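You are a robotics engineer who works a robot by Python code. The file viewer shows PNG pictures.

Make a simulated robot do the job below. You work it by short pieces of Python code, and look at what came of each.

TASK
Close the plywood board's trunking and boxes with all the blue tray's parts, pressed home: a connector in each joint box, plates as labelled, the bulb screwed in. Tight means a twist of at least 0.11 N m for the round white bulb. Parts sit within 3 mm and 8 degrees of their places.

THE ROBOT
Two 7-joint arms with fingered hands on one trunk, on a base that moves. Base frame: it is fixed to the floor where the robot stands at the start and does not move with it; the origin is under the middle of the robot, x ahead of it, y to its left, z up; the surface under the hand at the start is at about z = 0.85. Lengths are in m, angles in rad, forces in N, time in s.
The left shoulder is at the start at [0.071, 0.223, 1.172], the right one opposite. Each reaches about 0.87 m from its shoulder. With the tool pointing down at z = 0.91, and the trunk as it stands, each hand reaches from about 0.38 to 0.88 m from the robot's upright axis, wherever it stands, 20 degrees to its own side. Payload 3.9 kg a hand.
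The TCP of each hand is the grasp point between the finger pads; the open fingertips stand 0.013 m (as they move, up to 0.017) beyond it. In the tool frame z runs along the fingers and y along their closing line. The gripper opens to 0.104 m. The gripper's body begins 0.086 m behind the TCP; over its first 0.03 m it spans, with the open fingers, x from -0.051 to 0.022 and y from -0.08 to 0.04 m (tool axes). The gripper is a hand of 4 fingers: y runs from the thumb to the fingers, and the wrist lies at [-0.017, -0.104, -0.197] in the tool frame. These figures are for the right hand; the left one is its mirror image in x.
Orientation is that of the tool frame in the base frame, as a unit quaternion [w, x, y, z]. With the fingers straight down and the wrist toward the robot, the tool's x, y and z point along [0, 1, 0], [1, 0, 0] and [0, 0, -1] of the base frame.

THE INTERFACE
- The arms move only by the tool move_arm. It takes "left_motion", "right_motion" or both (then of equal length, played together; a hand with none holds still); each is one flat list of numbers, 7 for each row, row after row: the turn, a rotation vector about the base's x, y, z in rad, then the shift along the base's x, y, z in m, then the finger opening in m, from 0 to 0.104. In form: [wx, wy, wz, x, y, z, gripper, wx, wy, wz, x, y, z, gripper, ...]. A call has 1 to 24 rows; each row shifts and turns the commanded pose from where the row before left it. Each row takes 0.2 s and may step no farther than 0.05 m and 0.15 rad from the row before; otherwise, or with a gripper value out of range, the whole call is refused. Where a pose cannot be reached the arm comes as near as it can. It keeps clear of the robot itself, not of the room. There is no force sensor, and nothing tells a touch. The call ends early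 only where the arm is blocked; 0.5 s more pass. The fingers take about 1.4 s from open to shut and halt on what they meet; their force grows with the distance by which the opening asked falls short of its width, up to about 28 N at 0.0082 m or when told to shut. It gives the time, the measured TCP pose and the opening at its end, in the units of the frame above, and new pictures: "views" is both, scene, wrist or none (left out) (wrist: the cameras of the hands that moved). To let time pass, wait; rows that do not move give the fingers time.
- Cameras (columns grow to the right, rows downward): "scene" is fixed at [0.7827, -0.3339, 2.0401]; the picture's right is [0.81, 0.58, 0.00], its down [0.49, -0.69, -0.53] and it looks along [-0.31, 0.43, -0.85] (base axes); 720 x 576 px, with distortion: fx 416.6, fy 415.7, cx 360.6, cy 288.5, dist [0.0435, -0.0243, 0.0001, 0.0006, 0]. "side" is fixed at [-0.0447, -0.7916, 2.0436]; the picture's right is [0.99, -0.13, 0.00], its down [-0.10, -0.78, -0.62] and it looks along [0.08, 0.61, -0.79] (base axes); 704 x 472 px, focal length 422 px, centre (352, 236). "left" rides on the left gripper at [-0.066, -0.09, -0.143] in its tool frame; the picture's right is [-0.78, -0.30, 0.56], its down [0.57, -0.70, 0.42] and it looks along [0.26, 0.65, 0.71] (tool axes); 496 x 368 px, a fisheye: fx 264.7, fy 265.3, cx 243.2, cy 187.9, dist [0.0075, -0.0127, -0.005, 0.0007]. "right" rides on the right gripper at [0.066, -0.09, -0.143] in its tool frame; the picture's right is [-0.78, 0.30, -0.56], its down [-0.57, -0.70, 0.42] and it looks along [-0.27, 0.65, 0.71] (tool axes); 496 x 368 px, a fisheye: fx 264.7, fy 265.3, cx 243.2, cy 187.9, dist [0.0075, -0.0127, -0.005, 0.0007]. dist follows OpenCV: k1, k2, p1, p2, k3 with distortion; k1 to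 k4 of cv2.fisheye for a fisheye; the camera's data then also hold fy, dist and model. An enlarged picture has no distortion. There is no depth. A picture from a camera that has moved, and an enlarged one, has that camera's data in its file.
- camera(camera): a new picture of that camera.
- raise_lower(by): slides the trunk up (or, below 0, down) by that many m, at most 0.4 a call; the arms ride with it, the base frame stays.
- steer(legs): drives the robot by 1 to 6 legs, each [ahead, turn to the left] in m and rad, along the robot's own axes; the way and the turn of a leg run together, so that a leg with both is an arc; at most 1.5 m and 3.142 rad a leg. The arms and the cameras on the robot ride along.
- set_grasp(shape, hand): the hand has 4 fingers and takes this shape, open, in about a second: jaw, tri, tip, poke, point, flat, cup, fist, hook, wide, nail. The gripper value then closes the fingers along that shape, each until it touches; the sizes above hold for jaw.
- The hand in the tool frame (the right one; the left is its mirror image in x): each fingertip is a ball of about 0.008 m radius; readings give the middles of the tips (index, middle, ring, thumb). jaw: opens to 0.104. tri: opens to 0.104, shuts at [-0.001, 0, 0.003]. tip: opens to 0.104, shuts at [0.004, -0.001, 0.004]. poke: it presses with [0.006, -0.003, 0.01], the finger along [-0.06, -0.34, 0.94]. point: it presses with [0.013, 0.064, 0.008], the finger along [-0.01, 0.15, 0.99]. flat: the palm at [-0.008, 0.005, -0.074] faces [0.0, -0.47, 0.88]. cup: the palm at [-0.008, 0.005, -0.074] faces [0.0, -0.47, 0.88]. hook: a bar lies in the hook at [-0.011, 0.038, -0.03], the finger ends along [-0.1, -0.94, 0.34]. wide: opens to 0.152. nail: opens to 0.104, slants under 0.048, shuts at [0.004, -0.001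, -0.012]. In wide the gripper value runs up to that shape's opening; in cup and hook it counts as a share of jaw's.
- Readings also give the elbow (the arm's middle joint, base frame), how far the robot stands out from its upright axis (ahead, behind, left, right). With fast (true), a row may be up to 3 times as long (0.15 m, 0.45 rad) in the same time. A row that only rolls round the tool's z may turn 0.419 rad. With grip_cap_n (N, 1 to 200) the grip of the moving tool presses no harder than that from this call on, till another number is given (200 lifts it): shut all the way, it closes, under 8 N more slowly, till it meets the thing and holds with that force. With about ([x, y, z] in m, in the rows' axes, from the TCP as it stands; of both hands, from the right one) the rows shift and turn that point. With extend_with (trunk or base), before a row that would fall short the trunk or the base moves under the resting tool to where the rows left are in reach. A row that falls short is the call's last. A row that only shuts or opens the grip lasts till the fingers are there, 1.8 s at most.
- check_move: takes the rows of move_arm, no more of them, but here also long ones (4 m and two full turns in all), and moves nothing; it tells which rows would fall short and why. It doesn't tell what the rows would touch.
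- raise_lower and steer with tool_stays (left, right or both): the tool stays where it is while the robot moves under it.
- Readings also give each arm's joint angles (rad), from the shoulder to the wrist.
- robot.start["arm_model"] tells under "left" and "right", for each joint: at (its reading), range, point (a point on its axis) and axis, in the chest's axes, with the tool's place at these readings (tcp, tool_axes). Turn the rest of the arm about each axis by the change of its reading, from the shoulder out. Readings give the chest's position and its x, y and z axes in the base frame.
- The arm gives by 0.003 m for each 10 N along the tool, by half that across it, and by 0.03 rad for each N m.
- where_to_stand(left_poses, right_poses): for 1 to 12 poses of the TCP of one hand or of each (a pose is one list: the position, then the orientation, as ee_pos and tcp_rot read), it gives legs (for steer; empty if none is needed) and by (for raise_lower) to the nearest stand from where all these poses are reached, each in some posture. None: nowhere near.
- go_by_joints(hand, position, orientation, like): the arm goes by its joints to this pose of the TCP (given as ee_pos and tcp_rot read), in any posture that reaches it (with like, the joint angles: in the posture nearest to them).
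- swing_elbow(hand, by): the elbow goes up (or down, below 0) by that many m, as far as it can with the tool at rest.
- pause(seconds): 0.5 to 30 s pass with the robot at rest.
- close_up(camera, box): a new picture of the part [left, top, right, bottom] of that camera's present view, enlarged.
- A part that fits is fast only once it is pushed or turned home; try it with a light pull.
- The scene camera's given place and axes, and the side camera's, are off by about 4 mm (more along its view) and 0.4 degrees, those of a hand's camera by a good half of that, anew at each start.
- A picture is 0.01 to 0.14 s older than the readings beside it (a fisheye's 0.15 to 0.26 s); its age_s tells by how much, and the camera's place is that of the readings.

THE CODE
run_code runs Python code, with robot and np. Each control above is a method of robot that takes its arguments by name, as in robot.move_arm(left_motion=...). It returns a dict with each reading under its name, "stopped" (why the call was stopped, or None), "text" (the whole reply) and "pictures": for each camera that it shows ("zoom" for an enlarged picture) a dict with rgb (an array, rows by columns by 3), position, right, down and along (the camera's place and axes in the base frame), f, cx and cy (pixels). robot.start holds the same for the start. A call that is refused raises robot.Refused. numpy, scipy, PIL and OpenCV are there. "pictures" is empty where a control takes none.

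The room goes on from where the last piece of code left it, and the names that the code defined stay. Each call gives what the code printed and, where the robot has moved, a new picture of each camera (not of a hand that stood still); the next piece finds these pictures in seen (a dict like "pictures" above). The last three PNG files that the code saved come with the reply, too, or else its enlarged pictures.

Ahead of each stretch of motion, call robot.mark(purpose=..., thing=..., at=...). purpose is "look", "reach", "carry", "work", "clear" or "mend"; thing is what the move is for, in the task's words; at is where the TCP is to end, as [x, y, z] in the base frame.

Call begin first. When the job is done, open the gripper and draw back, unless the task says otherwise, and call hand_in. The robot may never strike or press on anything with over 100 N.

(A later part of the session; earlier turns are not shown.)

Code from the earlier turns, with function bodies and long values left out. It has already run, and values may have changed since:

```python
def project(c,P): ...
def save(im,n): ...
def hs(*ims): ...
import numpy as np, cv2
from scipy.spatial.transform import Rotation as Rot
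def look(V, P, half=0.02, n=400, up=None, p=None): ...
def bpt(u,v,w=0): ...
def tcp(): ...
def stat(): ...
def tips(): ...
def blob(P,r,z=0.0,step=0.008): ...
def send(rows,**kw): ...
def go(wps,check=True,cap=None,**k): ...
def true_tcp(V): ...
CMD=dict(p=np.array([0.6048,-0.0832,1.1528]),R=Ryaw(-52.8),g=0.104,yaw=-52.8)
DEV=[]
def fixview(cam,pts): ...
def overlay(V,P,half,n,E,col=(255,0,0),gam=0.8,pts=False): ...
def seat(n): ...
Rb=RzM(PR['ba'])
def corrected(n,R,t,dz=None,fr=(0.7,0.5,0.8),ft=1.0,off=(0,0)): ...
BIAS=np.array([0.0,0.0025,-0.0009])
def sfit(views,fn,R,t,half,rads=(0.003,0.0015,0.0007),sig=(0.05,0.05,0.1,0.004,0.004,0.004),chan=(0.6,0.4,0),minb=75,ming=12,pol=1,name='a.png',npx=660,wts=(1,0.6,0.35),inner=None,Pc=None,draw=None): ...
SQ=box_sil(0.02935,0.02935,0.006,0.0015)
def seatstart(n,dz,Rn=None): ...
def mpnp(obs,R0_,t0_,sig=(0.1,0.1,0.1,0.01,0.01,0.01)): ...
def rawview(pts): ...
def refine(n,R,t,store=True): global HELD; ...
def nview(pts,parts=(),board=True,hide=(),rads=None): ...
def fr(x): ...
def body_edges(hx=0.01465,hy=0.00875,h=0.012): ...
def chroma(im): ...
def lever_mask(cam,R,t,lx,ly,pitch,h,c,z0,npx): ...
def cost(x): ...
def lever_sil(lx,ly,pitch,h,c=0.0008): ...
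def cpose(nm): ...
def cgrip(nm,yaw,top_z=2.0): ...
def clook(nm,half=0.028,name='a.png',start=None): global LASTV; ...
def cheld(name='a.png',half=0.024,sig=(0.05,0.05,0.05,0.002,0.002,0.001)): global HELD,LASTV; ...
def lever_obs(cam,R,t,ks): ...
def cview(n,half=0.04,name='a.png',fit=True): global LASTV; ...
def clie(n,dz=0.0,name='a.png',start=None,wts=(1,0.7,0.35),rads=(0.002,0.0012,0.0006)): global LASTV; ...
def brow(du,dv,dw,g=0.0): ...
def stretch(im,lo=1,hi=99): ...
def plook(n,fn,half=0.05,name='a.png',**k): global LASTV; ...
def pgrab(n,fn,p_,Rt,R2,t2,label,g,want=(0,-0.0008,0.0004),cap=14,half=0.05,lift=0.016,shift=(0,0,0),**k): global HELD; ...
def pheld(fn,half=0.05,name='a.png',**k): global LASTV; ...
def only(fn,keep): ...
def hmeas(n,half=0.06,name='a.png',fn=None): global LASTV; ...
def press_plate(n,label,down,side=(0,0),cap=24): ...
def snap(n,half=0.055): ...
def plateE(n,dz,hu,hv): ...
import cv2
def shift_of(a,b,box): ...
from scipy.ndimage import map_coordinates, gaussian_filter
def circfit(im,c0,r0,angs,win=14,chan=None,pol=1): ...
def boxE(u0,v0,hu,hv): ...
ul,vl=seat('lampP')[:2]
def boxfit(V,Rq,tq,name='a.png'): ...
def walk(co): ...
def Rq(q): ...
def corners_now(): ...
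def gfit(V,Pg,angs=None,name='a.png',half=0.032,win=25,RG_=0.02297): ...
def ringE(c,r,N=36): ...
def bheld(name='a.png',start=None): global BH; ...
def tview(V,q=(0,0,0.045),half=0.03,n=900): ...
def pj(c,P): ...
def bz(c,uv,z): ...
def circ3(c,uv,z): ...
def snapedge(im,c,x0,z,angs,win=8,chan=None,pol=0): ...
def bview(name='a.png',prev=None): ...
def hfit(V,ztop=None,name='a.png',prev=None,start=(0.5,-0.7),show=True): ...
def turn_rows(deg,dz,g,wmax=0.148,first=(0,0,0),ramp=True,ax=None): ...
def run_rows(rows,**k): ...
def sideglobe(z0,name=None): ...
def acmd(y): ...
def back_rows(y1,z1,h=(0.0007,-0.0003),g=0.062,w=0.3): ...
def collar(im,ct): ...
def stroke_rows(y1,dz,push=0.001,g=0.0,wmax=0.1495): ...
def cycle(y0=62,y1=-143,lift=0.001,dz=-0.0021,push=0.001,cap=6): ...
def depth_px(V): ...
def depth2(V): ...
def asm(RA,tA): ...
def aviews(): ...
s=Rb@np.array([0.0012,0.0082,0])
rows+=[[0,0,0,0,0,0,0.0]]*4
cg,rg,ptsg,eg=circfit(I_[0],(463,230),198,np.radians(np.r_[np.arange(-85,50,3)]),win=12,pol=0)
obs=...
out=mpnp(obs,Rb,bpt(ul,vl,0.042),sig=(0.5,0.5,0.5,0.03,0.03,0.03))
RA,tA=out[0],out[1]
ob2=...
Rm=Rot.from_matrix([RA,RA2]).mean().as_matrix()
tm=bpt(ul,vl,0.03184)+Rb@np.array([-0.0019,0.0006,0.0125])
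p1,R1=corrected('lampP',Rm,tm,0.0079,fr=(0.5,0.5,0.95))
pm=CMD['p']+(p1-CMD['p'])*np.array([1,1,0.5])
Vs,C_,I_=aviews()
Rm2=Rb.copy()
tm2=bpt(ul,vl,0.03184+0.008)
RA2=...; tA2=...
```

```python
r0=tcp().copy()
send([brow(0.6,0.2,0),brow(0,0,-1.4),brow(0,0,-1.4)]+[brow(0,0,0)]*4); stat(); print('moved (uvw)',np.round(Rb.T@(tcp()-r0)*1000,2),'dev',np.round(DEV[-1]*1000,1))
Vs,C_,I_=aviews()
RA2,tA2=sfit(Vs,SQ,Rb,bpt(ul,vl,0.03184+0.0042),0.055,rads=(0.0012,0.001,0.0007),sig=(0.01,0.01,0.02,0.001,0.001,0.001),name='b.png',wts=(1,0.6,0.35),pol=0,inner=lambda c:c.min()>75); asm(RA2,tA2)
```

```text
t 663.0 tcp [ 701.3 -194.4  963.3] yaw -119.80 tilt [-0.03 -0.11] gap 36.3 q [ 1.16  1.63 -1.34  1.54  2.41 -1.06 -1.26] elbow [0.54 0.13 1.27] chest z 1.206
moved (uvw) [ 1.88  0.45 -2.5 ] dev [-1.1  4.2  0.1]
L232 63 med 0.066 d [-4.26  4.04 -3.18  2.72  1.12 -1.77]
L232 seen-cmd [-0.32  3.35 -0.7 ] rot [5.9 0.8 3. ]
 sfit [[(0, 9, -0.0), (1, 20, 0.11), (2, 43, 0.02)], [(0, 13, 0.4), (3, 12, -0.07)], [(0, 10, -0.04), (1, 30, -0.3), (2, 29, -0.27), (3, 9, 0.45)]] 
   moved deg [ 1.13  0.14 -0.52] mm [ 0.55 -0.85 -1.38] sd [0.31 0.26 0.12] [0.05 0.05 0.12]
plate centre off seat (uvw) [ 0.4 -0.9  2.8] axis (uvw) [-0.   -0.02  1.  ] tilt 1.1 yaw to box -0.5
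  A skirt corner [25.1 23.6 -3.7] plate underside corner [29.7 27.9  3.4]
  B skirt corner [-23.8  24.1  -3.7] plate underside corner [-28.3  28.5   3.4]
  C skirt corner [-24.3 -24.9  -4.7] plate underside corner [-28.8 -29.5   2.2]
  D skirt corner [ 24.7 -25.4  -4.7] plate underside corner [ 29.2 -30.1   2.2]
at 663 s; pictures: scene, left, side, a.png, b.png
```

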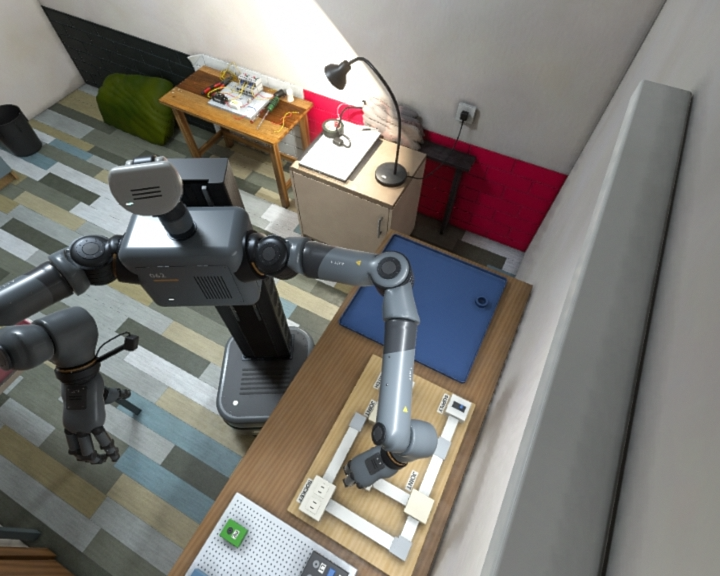

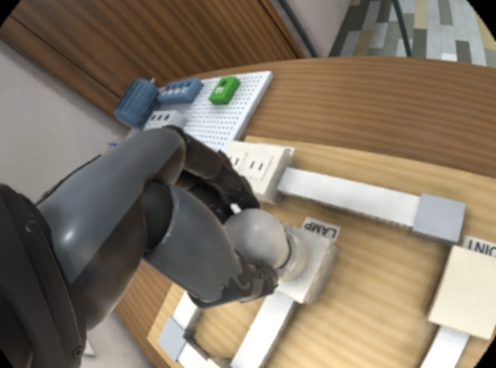

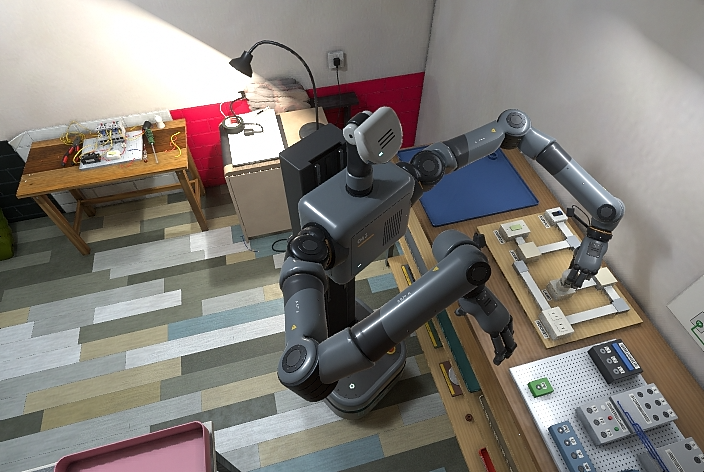

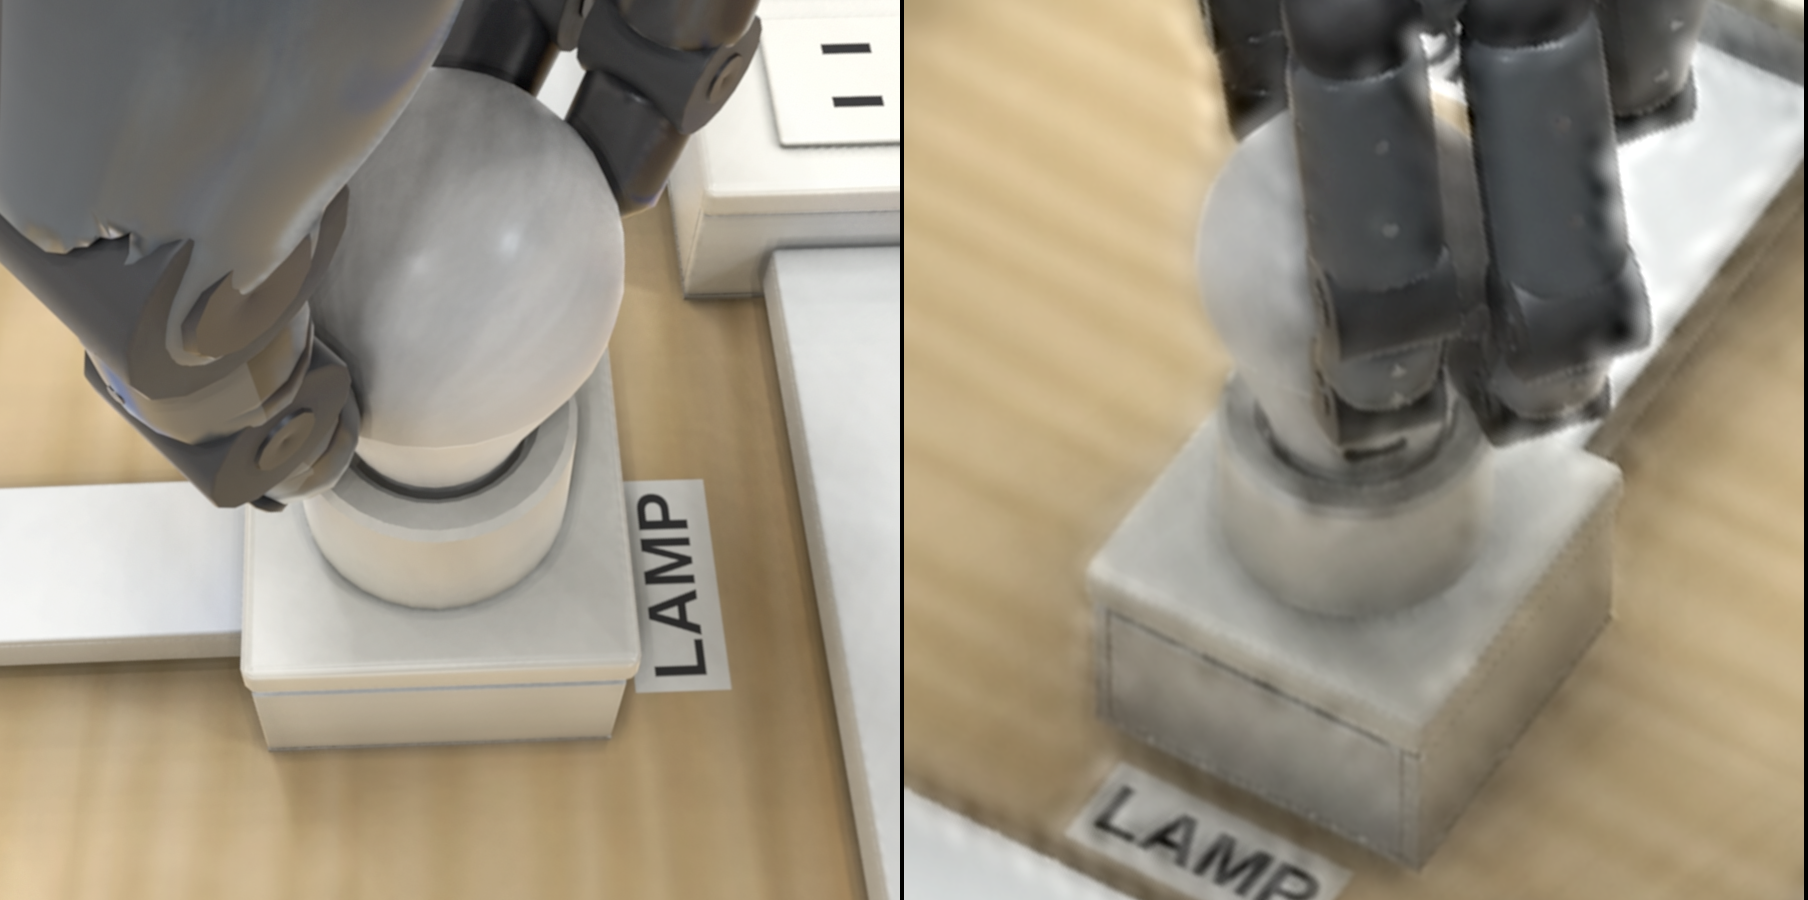

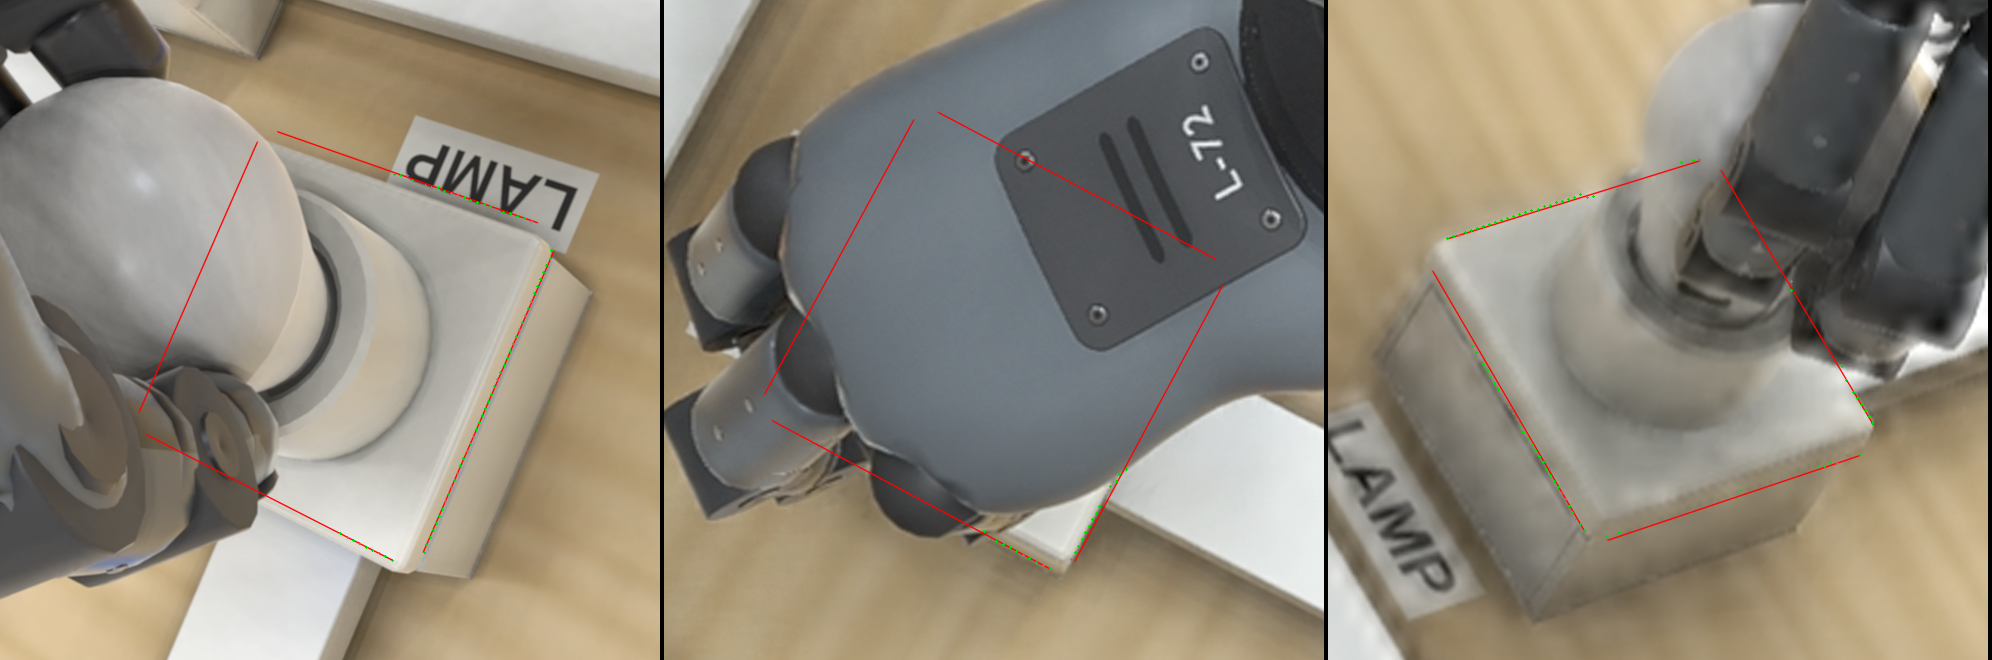

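```python
import inspect
print(CMD); stat(); tips()
S0=snap('lampP'); 
ts=seatstart('lampP',0.0008)[1]; print(ts, seat('lampP'))
Vs=[fixview(c,blob(ts,0.06)) for c in ('scene','side')]
save(hs(*[overlay(V,ts,0.06,660,plateE('lampP',0.001,0.0294,0.0294)) for V in Vs]),'a.png')
Vb0,imb0,ctb=bview('b.png')
```

```text
{'p': array([ 0.7024, -0.1986,  0.9632]), 'R': array([[ 0.8665, -0.4992,  0.006 ],
       [-0.4992, -0.8665,  0.0005],
       [ 0.0049, -0.0034, -1.    ]]), 'g': 0.0, 'yaw': np.float64(-119.94493199312225)}
t 663.0 tcp [ 701.3 -194.4  963.3] yaw -119.80 tilt [-0.03 -0.11] gap 36.3 q [ 1.16  1.63 -1.34  1.54  2.41 -1.06 -1.26] elbow [0.54 0.13 1.27] chest z 1.206
tips [[-9.5, 26.8, 3.4], [11.1, 25.5, 3.6], [29.6, -4.6, -64.2], [0.2, -27.9, 3.4]]
[ 0.6995 -0.1953  0.8964] (-0.15106534060162247, -0.1551086520100088, 0.031844136150328044, 0, 90)
at 663 s; pictures: a.png, b.png
```

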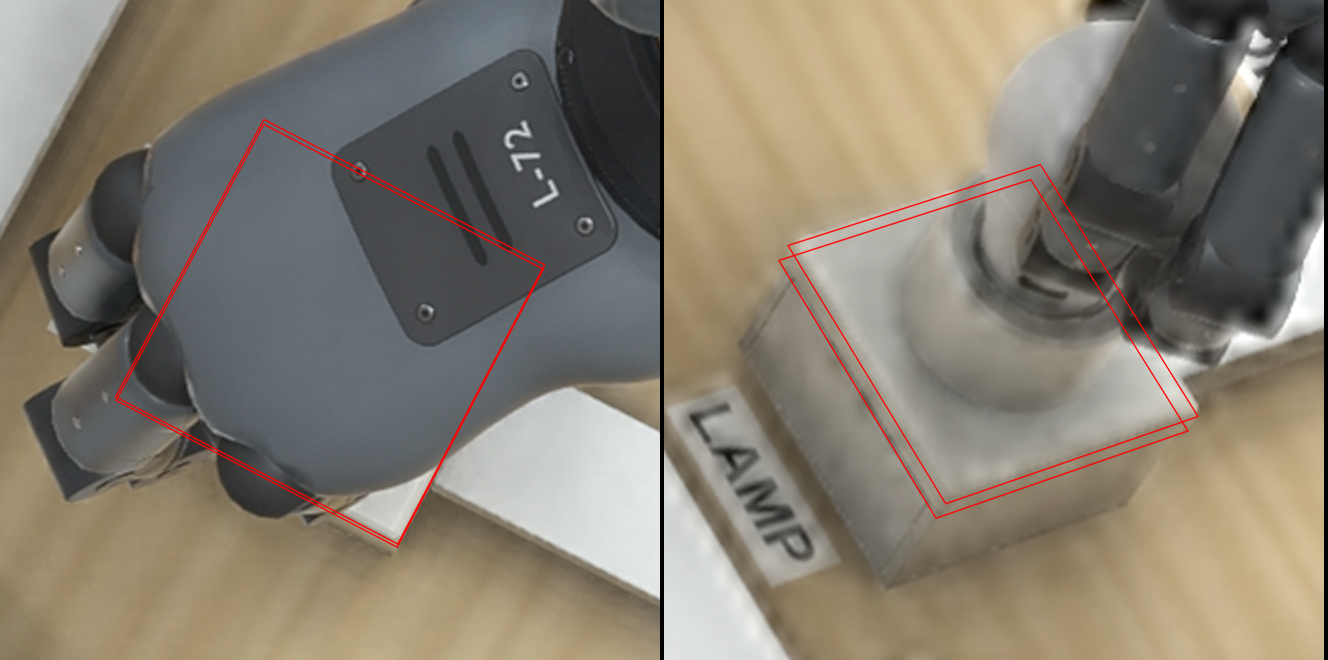

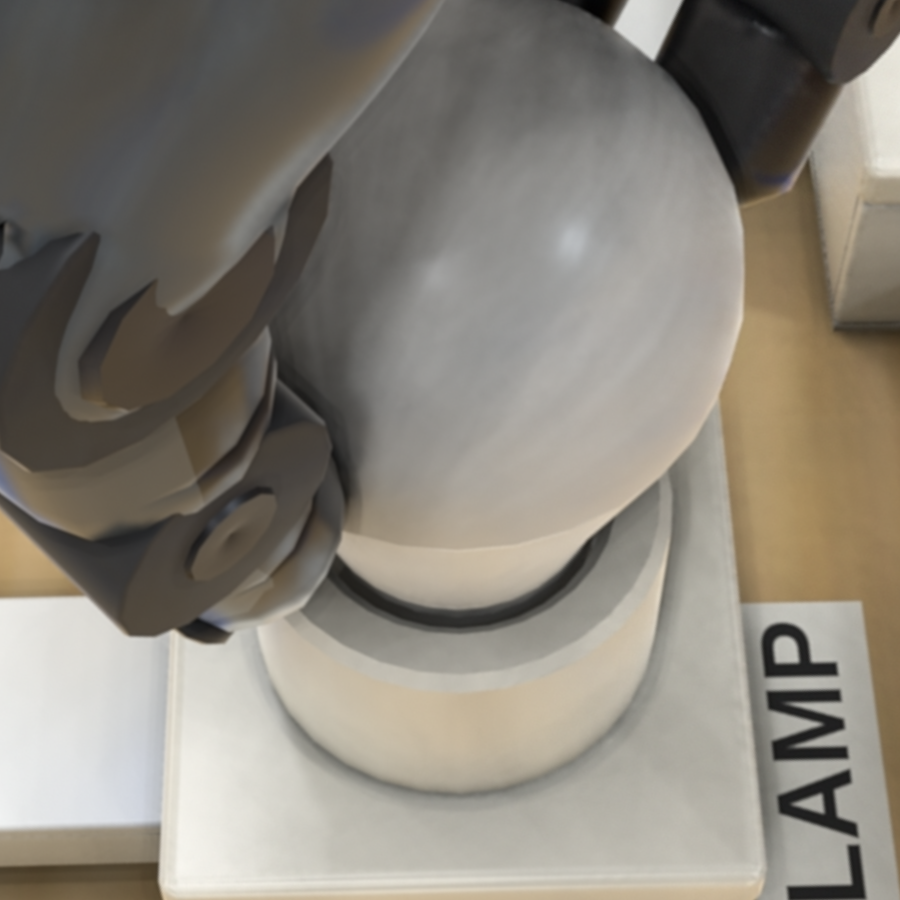

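```python
gv=press_plate('lampP','lamp plate',11.0,cap=18)
print(np.round(DEV[-1]*1000,1))
S1=snap('lampP')
Vs=[fixview(c,blob(ts,0.06)) for c in ('side',)]
save(hs(*[overlay(V,ts,0.06,660,plateE('lampP',0.001,0.0294,0.0294)) for V in Vs],look(Vs[0],ts,0.06,660)[0]),'a.png')
Vb1,imb1,_=bview('b.png',prev=imb0)
```

```text
t 664.5 tcp [ 699.  -194.7  959.3] yaw -119.55 tilt [-0.31 -0.27] gap 36.0 q [ 1.14  1.62 -1.34  1.53  2.41 -1.05 -1.27] elbow [0.54 0.13 1.26] chest z 1.206
tips [[-8.6, 26.4, 3.8], [11.6, 25.4, 3.6], [29.6, -4.6, -64.2], [0.7, -27.1, 3.1]]
give 7.1
[-3.4  3.9  7.1]
at 665 s; pictures: scene, left, side, a.png, b.png
```

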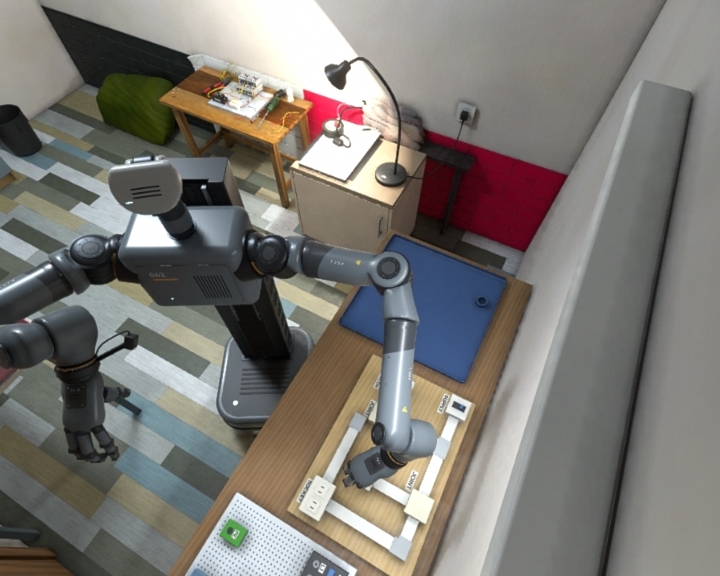

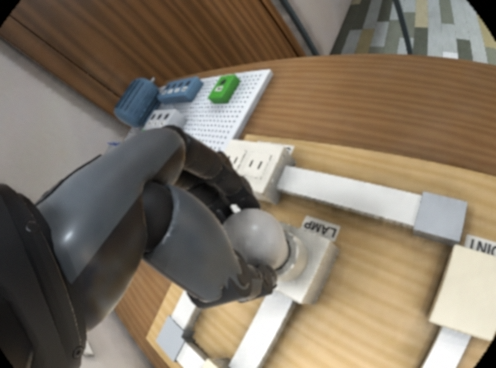

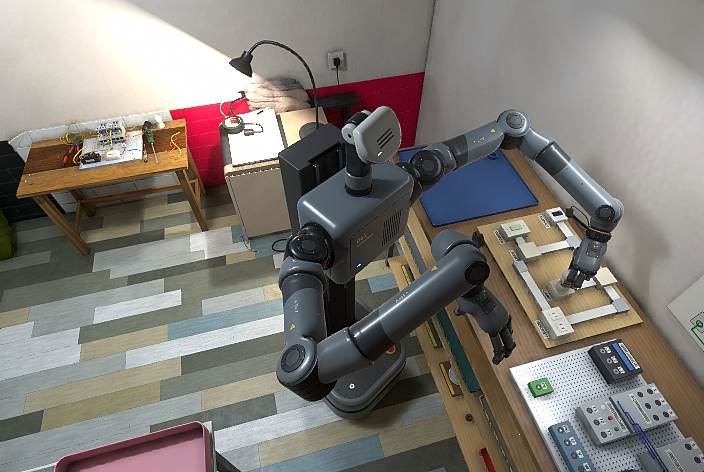

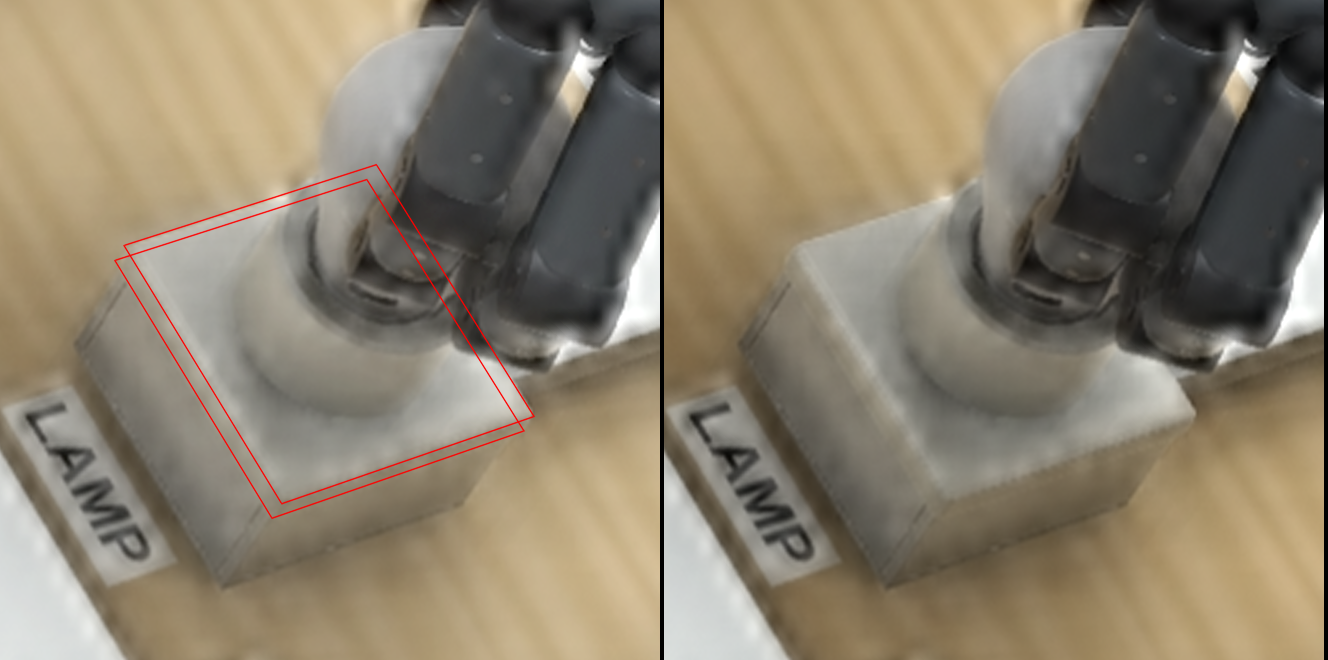

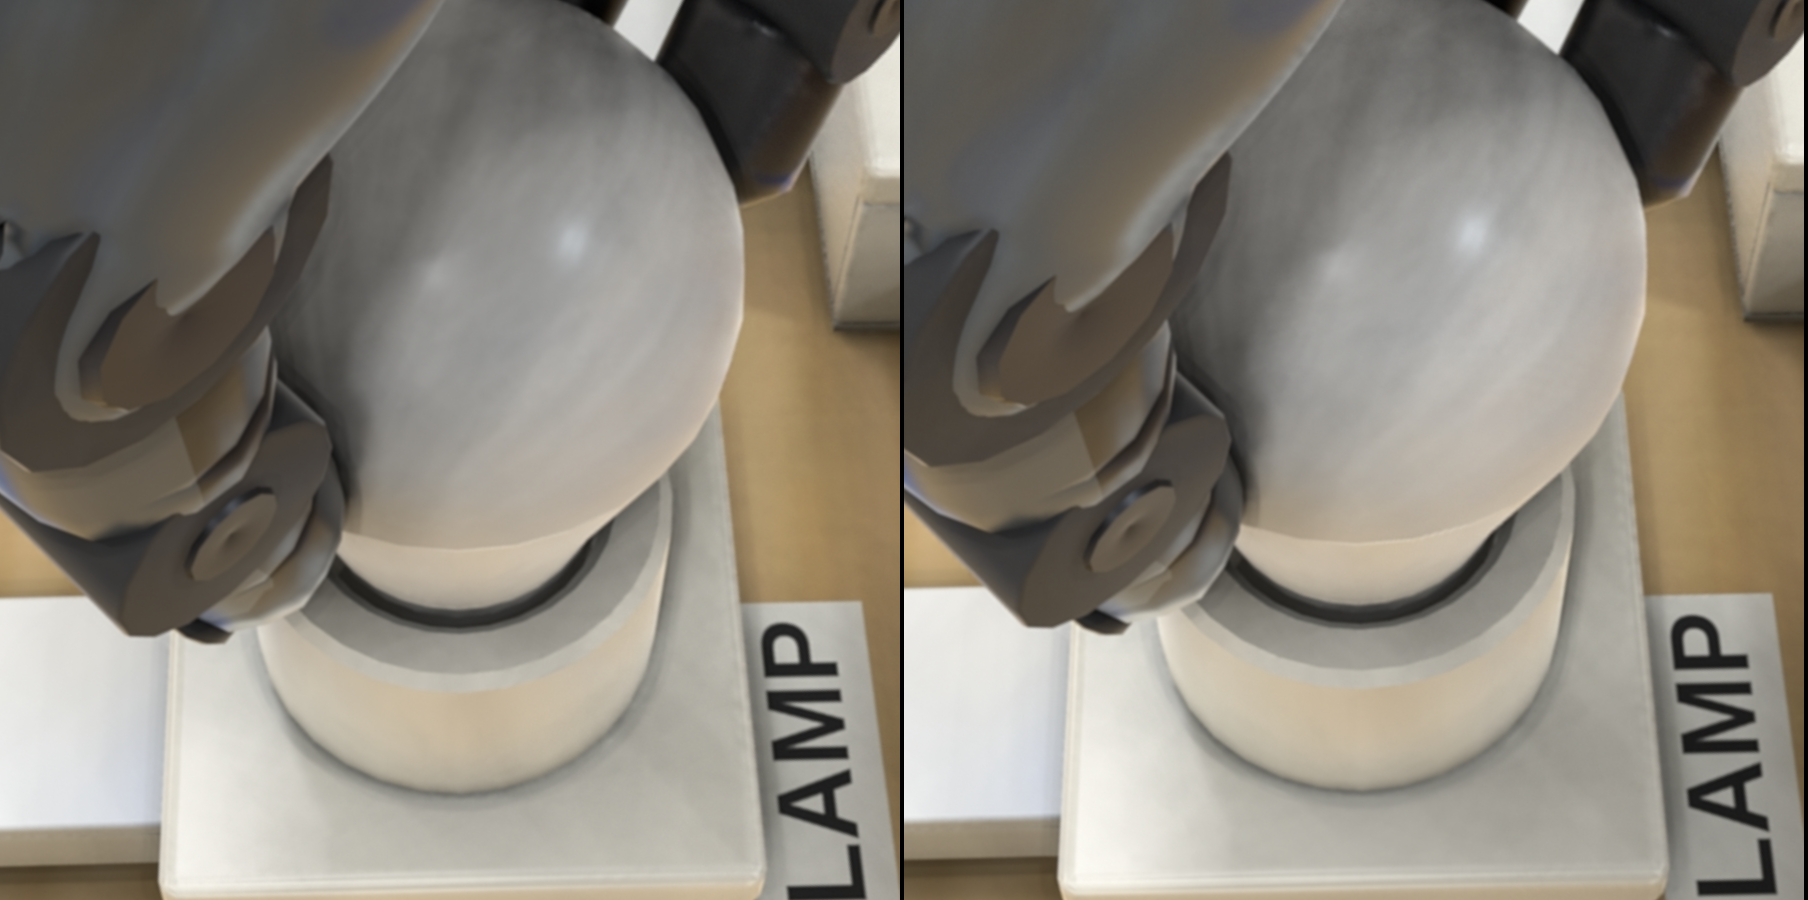

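```python
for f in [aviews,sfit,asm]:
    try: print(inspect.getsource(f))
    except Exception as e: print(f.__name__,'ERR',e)
# stored pictures
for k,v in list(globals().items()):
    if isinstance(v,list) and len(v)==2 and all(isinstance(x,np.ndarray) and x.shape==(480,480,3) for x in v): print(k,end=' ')
print()
print(shift_of(S0[1],S1[1],(60,150,260,400)))
save(hs(S0[1],S1[1]),'a.png')
```

```text
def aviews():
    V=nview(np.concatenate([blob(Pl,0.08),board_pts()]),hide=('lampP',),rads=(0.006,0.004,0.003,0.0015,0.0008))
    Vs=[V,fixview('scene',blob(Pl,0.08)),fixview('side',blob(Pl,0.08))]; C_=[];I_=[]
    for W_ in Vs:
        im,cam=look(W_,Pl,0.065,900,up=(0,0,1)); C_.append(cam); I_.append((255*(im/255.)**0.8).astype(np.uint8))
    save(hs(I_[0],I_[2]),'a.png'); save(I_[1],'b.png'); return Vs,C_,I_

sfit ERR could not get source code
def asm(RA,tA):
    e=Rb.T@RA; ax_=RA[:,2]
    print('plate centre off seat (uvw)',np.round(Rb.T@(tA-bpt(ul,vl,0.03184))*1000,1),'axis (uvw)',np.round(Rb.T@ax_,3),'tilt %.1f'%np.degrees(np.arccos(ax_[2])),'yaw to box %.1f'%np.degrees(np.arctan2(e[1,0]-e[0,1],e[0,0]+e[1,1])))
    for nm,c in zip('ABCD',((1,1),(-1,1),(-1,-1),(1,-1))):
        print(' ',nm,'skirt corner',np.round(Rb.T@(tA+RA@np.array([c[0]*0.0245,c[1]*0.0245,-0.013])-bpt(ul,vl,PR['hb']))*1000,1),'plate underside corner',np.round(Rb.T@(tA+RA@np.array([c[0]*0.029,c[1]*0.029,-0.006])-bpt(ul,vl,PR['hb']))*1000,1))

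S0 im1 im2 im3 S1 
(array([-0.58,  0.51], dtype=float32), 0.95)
at 665 s; pictures: a.png
```

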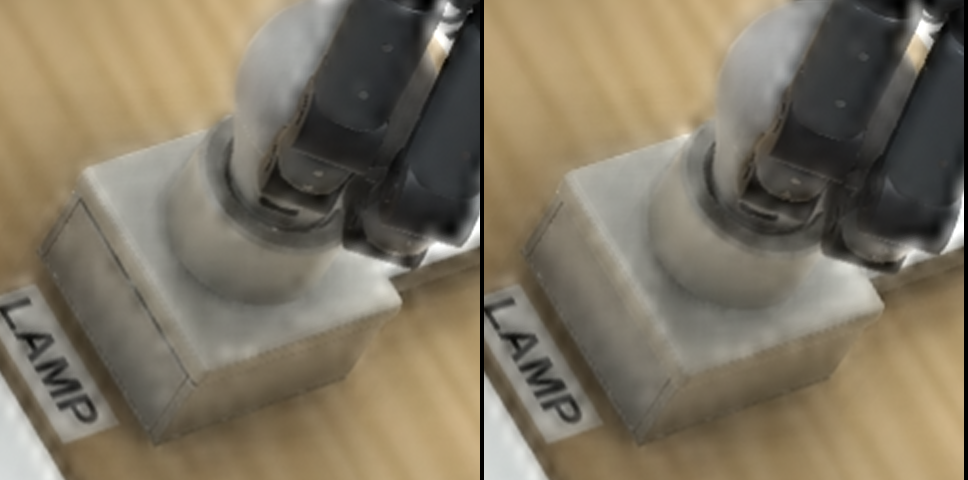

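```python
robot.mark(purpose='work',thing='bulb, checked for tightness',at=[0.7005,-0.1945,0.961])
send([[0,0,0,0,0,0.003,0.0],[0,0,0,0,0,0.0025,0.0]]+[[0,0,0,0,0,0,0.0]]*1,grip_cap_n=12)
send([[0,0,0,0,0,0,0.0]]*3,grip_cap_n=5); stat(); tips(); print(np.round(DEV[-1]*1000,1))
S2=snap('lampP'); print(shift_of(S1[1],S2[1],(60,150,260,400)))
save(hs(S1[1],S2[1]),'a.png')
Vb2,imb2,_=bview('b.png',prev=imb1); print(depth_px(Vb2))
```

```text
t 666.3 tcp [ 699.7 -195.7  960.1] yaw -119.66 tilt [-0.28 -0.16] gap 37.5 q [ 1.15  1.62 -1.34  1.53  2.41 -1.05 -1.26] elbow [0.54 0.13 1.27] chest z 1.205
tips [[-8.6, 26.4, 3.8], [11.6, 26.0, 4.0], [29.6, -4.6, -64.2], [-0.7, -29.2, 3.4]]
[-2.7  2.9  2.4]
(array([-0.02, -0.01], dtype=float32), 0.997)
(np.float64(611.3), np.float64(635.5), np.float64(24.3))
at 666 s; pictures: scene, side, a.png, b.png
```

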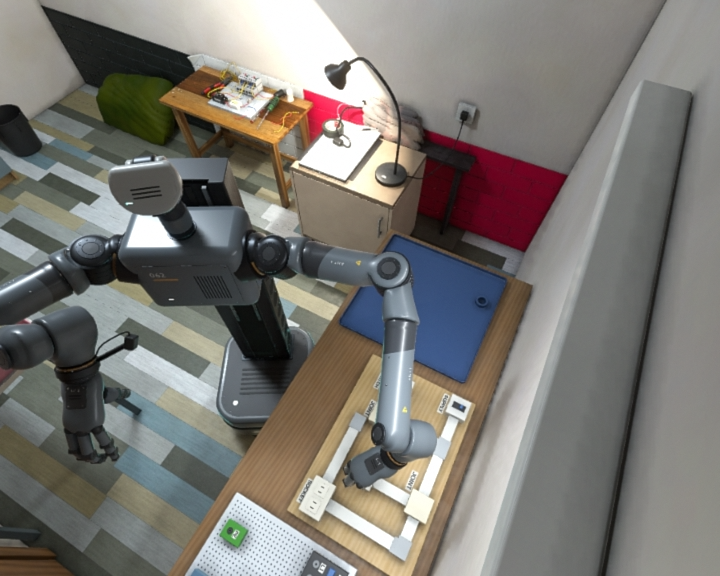

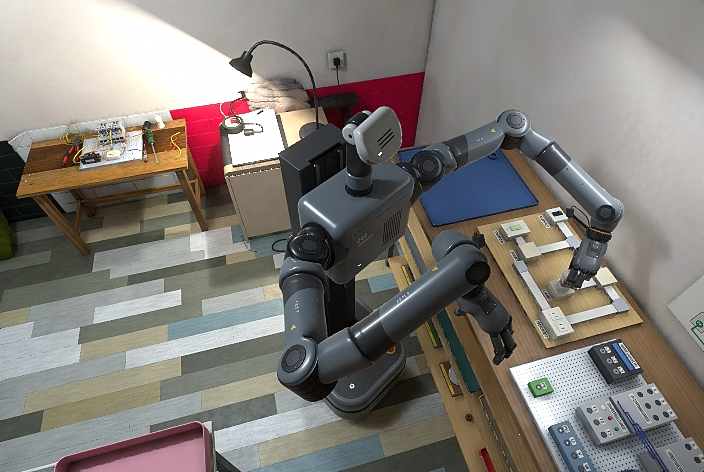

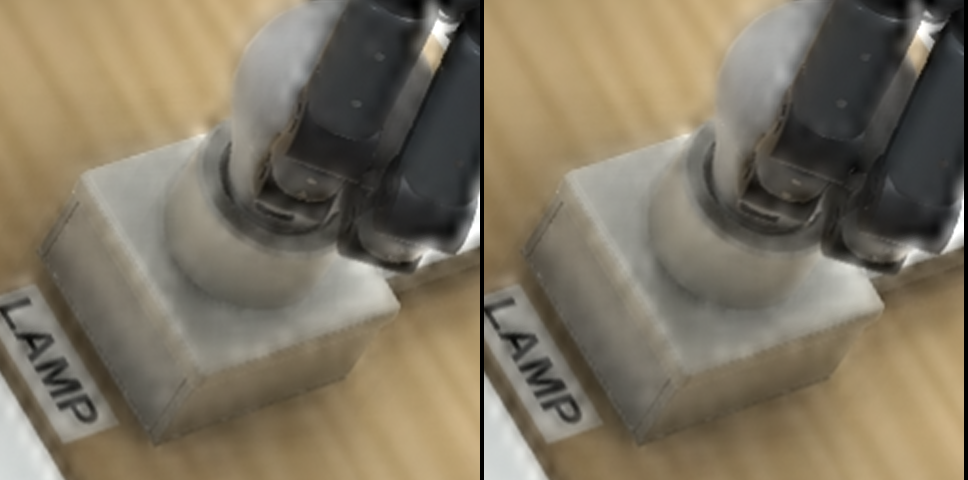

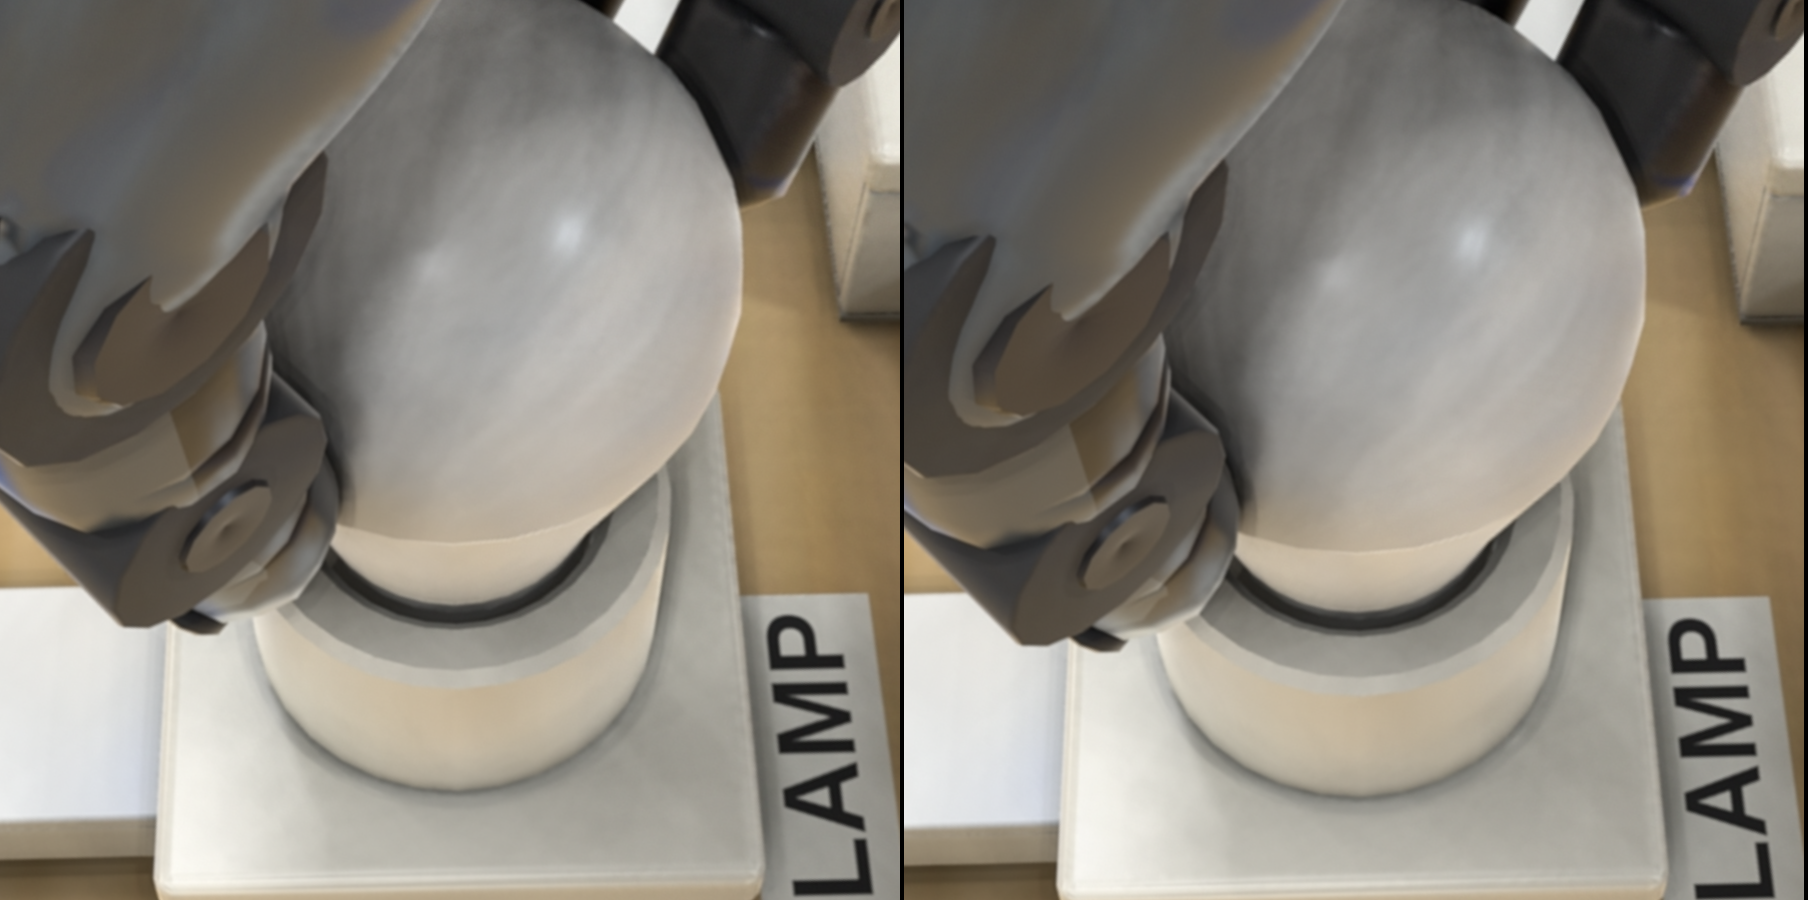

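```python
for d in DEV[-30:]: print(np.round(np.array(d)*1000,1))
print(BIAS)
```

```text
[-3.   1.8 -1. ]
[-3.1  1.7 -0.7]
[-2.7  2.7  0. ]
[-3.1  1.2 -0.4]
[-3.   1.2 -0.4]
[-3.2  2.1  0.2]
[-1.9  2.7  3.5]
[-2.7  2.4  3. ]
[-3.8  2.1  2.9]
[-2.5  2.7 -0.9]
[-4.   2.3 -0.2]
[-2.2  1.6  0.6]
[-1.8  1.8  0.4]
[-2.1  2.  -0.2]
[-2.1  1.4 -0.4]
[-2.3  2.3 -2.5]
[-2.4  1.6 -0.5]
[-2.7  3.3 -1.8]
[-3.9  2.3 -1.1]
[-3.1  2.3 -1.4]
[-3.4  1.6 -2.1]
[-0.4  3.7 -0.9]
[-3.1  3.2 -0.2]
[-2.6  2.5 -1.9]
[-2.7  4.6  0. ]
[-2.3  3.7 -0.2]
[-1.1  4.2  0.1]
[-3.4  3.9  7.1]
[-3.4  3.7  2.1]
[-2.7  2.9  2.4]
[ 0.      0.0025 -0.0009]
at 666 s; pictures: none, as the robot has not moved
```

```python
ax2,gl2,_=hfit(Vb2,name='a.png')
def unwrap(V,gl,lat=(-55,60),lon=(-80,80),res=0.25):
    p,R=true_tcp(V); C=p+R@gl
    im,cam=look(V,C,0.03,1000,up=(0,0,1))
    return im,cam,C
im_,cam_,Cg=unwrap(Vb2,gl2)
a0=np.arctan2(*(cam_['position']-Cg)[[1,0]]); print('azimuth of camera',np.degrees(a0), 'globe centre',Cg)
def umap(im,cam,C,a0,r=0.023,res=0.2):
    lo=np.radians(np.arange(-90,90,res))+a0; la=np.radians(np.arange(80,-40,-res))
    LO,LA=np.meshgrid(lo,la); P=C+r*np.stack([np.cos(LA)*np.cos(LO),np.cos(LA)*np.sin(LO),np.sin(LA)],-1)
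    uv=project(cam,P.reshape(-1,3)).reshape(LO.shape+(2,)).astype(np.float32)
    vis=((cam['position']-P)*(P-C)).sum(-1)>0
    o=cv2.remap(im,uv[...,0],uv[...,1],cv2.INTER_LINEAR); o[~vis]=0; return o
U2=umap(im_,cam_,Cg,a0)
def hp(U):
    g=U.astype(float).mean(2); h=gaussian_filter(g,4)-gaussian_filter(g,18); return np.clip(128+h*25,0,255).astype(np.uint8)
save(hs(U2,np.dstack([hp(U2)]*3)),'b.png')
```

```text
holder axis in tool [0.7  1.15] 28 res 0.09  globe [0.37 0.68 4.9 ]  globe above holder top 35.50
azimuth of camera 96.49161708992092 globe centre [ 0.7024 -0.1993  0.9528]
at 666 s; pictures: a.png, b.png
```

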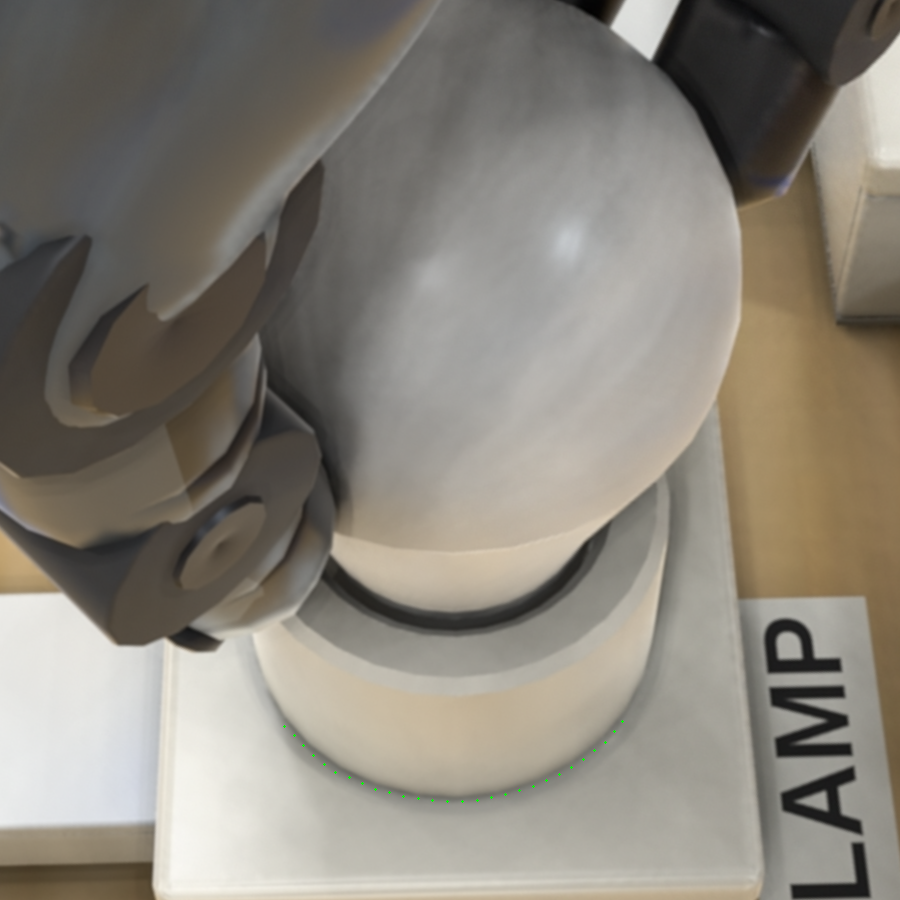

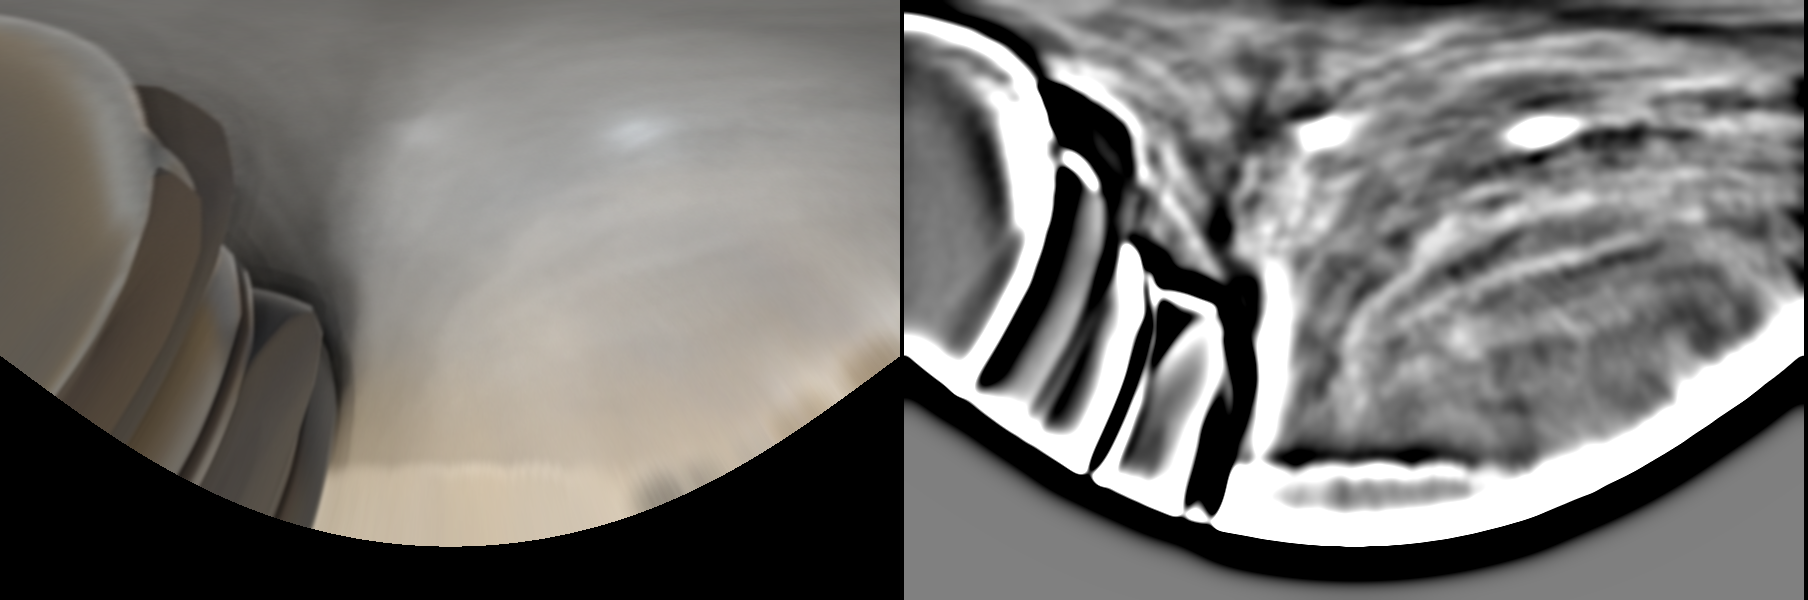

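```python
AX=np.array([0.0006,0.001,0.0])
rows=turn_rows(-9,0,0.0,first=(0,0,0.0012))+[[0,0,0,0,0,0,0.0]]*3
print(len(rows)); run_rows(rows,grip_cap_n=5); tips()
S3=snap('lampP'); print(shift_of(S2[1],S3[1],(60,150,260,400)))
save(hs(S2[1],S3[1]),'a.png')
Vb3,imb3,_=bview('b.png',prev=imb2); print(depth_px(Vb3))
ax3,gl3,_=hfit(Vb3,show=False)
im_,cam_,Cg3=unwrap(Vb3,gl3); U3=umap(im_,cam_,Cg3,a0)
save(hs(np.dstack([hp(U2)]*3),np.dstack([hp(U3)]*3)),'c.png')
```

```text
6
t 667.6 tcp [ 701.3 -195.6  959.6] yaw -128.43 tilt [-0.4 -0.1] gap 36.8 q [ 1.14  1.56 -1.31  1.44  2.42 -1.18 -1.4 ] elbow [0.55 0.12 1.26] chest z 1.205
   dev [-1.2  3.   0.7] cmd yaw -128.94 CMD.yaw -128.94493199312225
tips [[-9.5, 27.3, 4.3], [11.2, 25.3, 3.9], [30.3, -5.5, -63.4], [-1.0, -28.6, 3.5]]
(array([-0.21, -0.31], dtype=float32), 0.919)
(np.float64(620.2), np.float64(644.4), np.float64(24.1))
  holder axis in tool [-1.04  0.91] 26 res 0.05  globe [-1.18  0.68  5.08]  globe above holder top 34.82
at 668 s; pictures: scene, left, side, a.png, b.png, c.png
```

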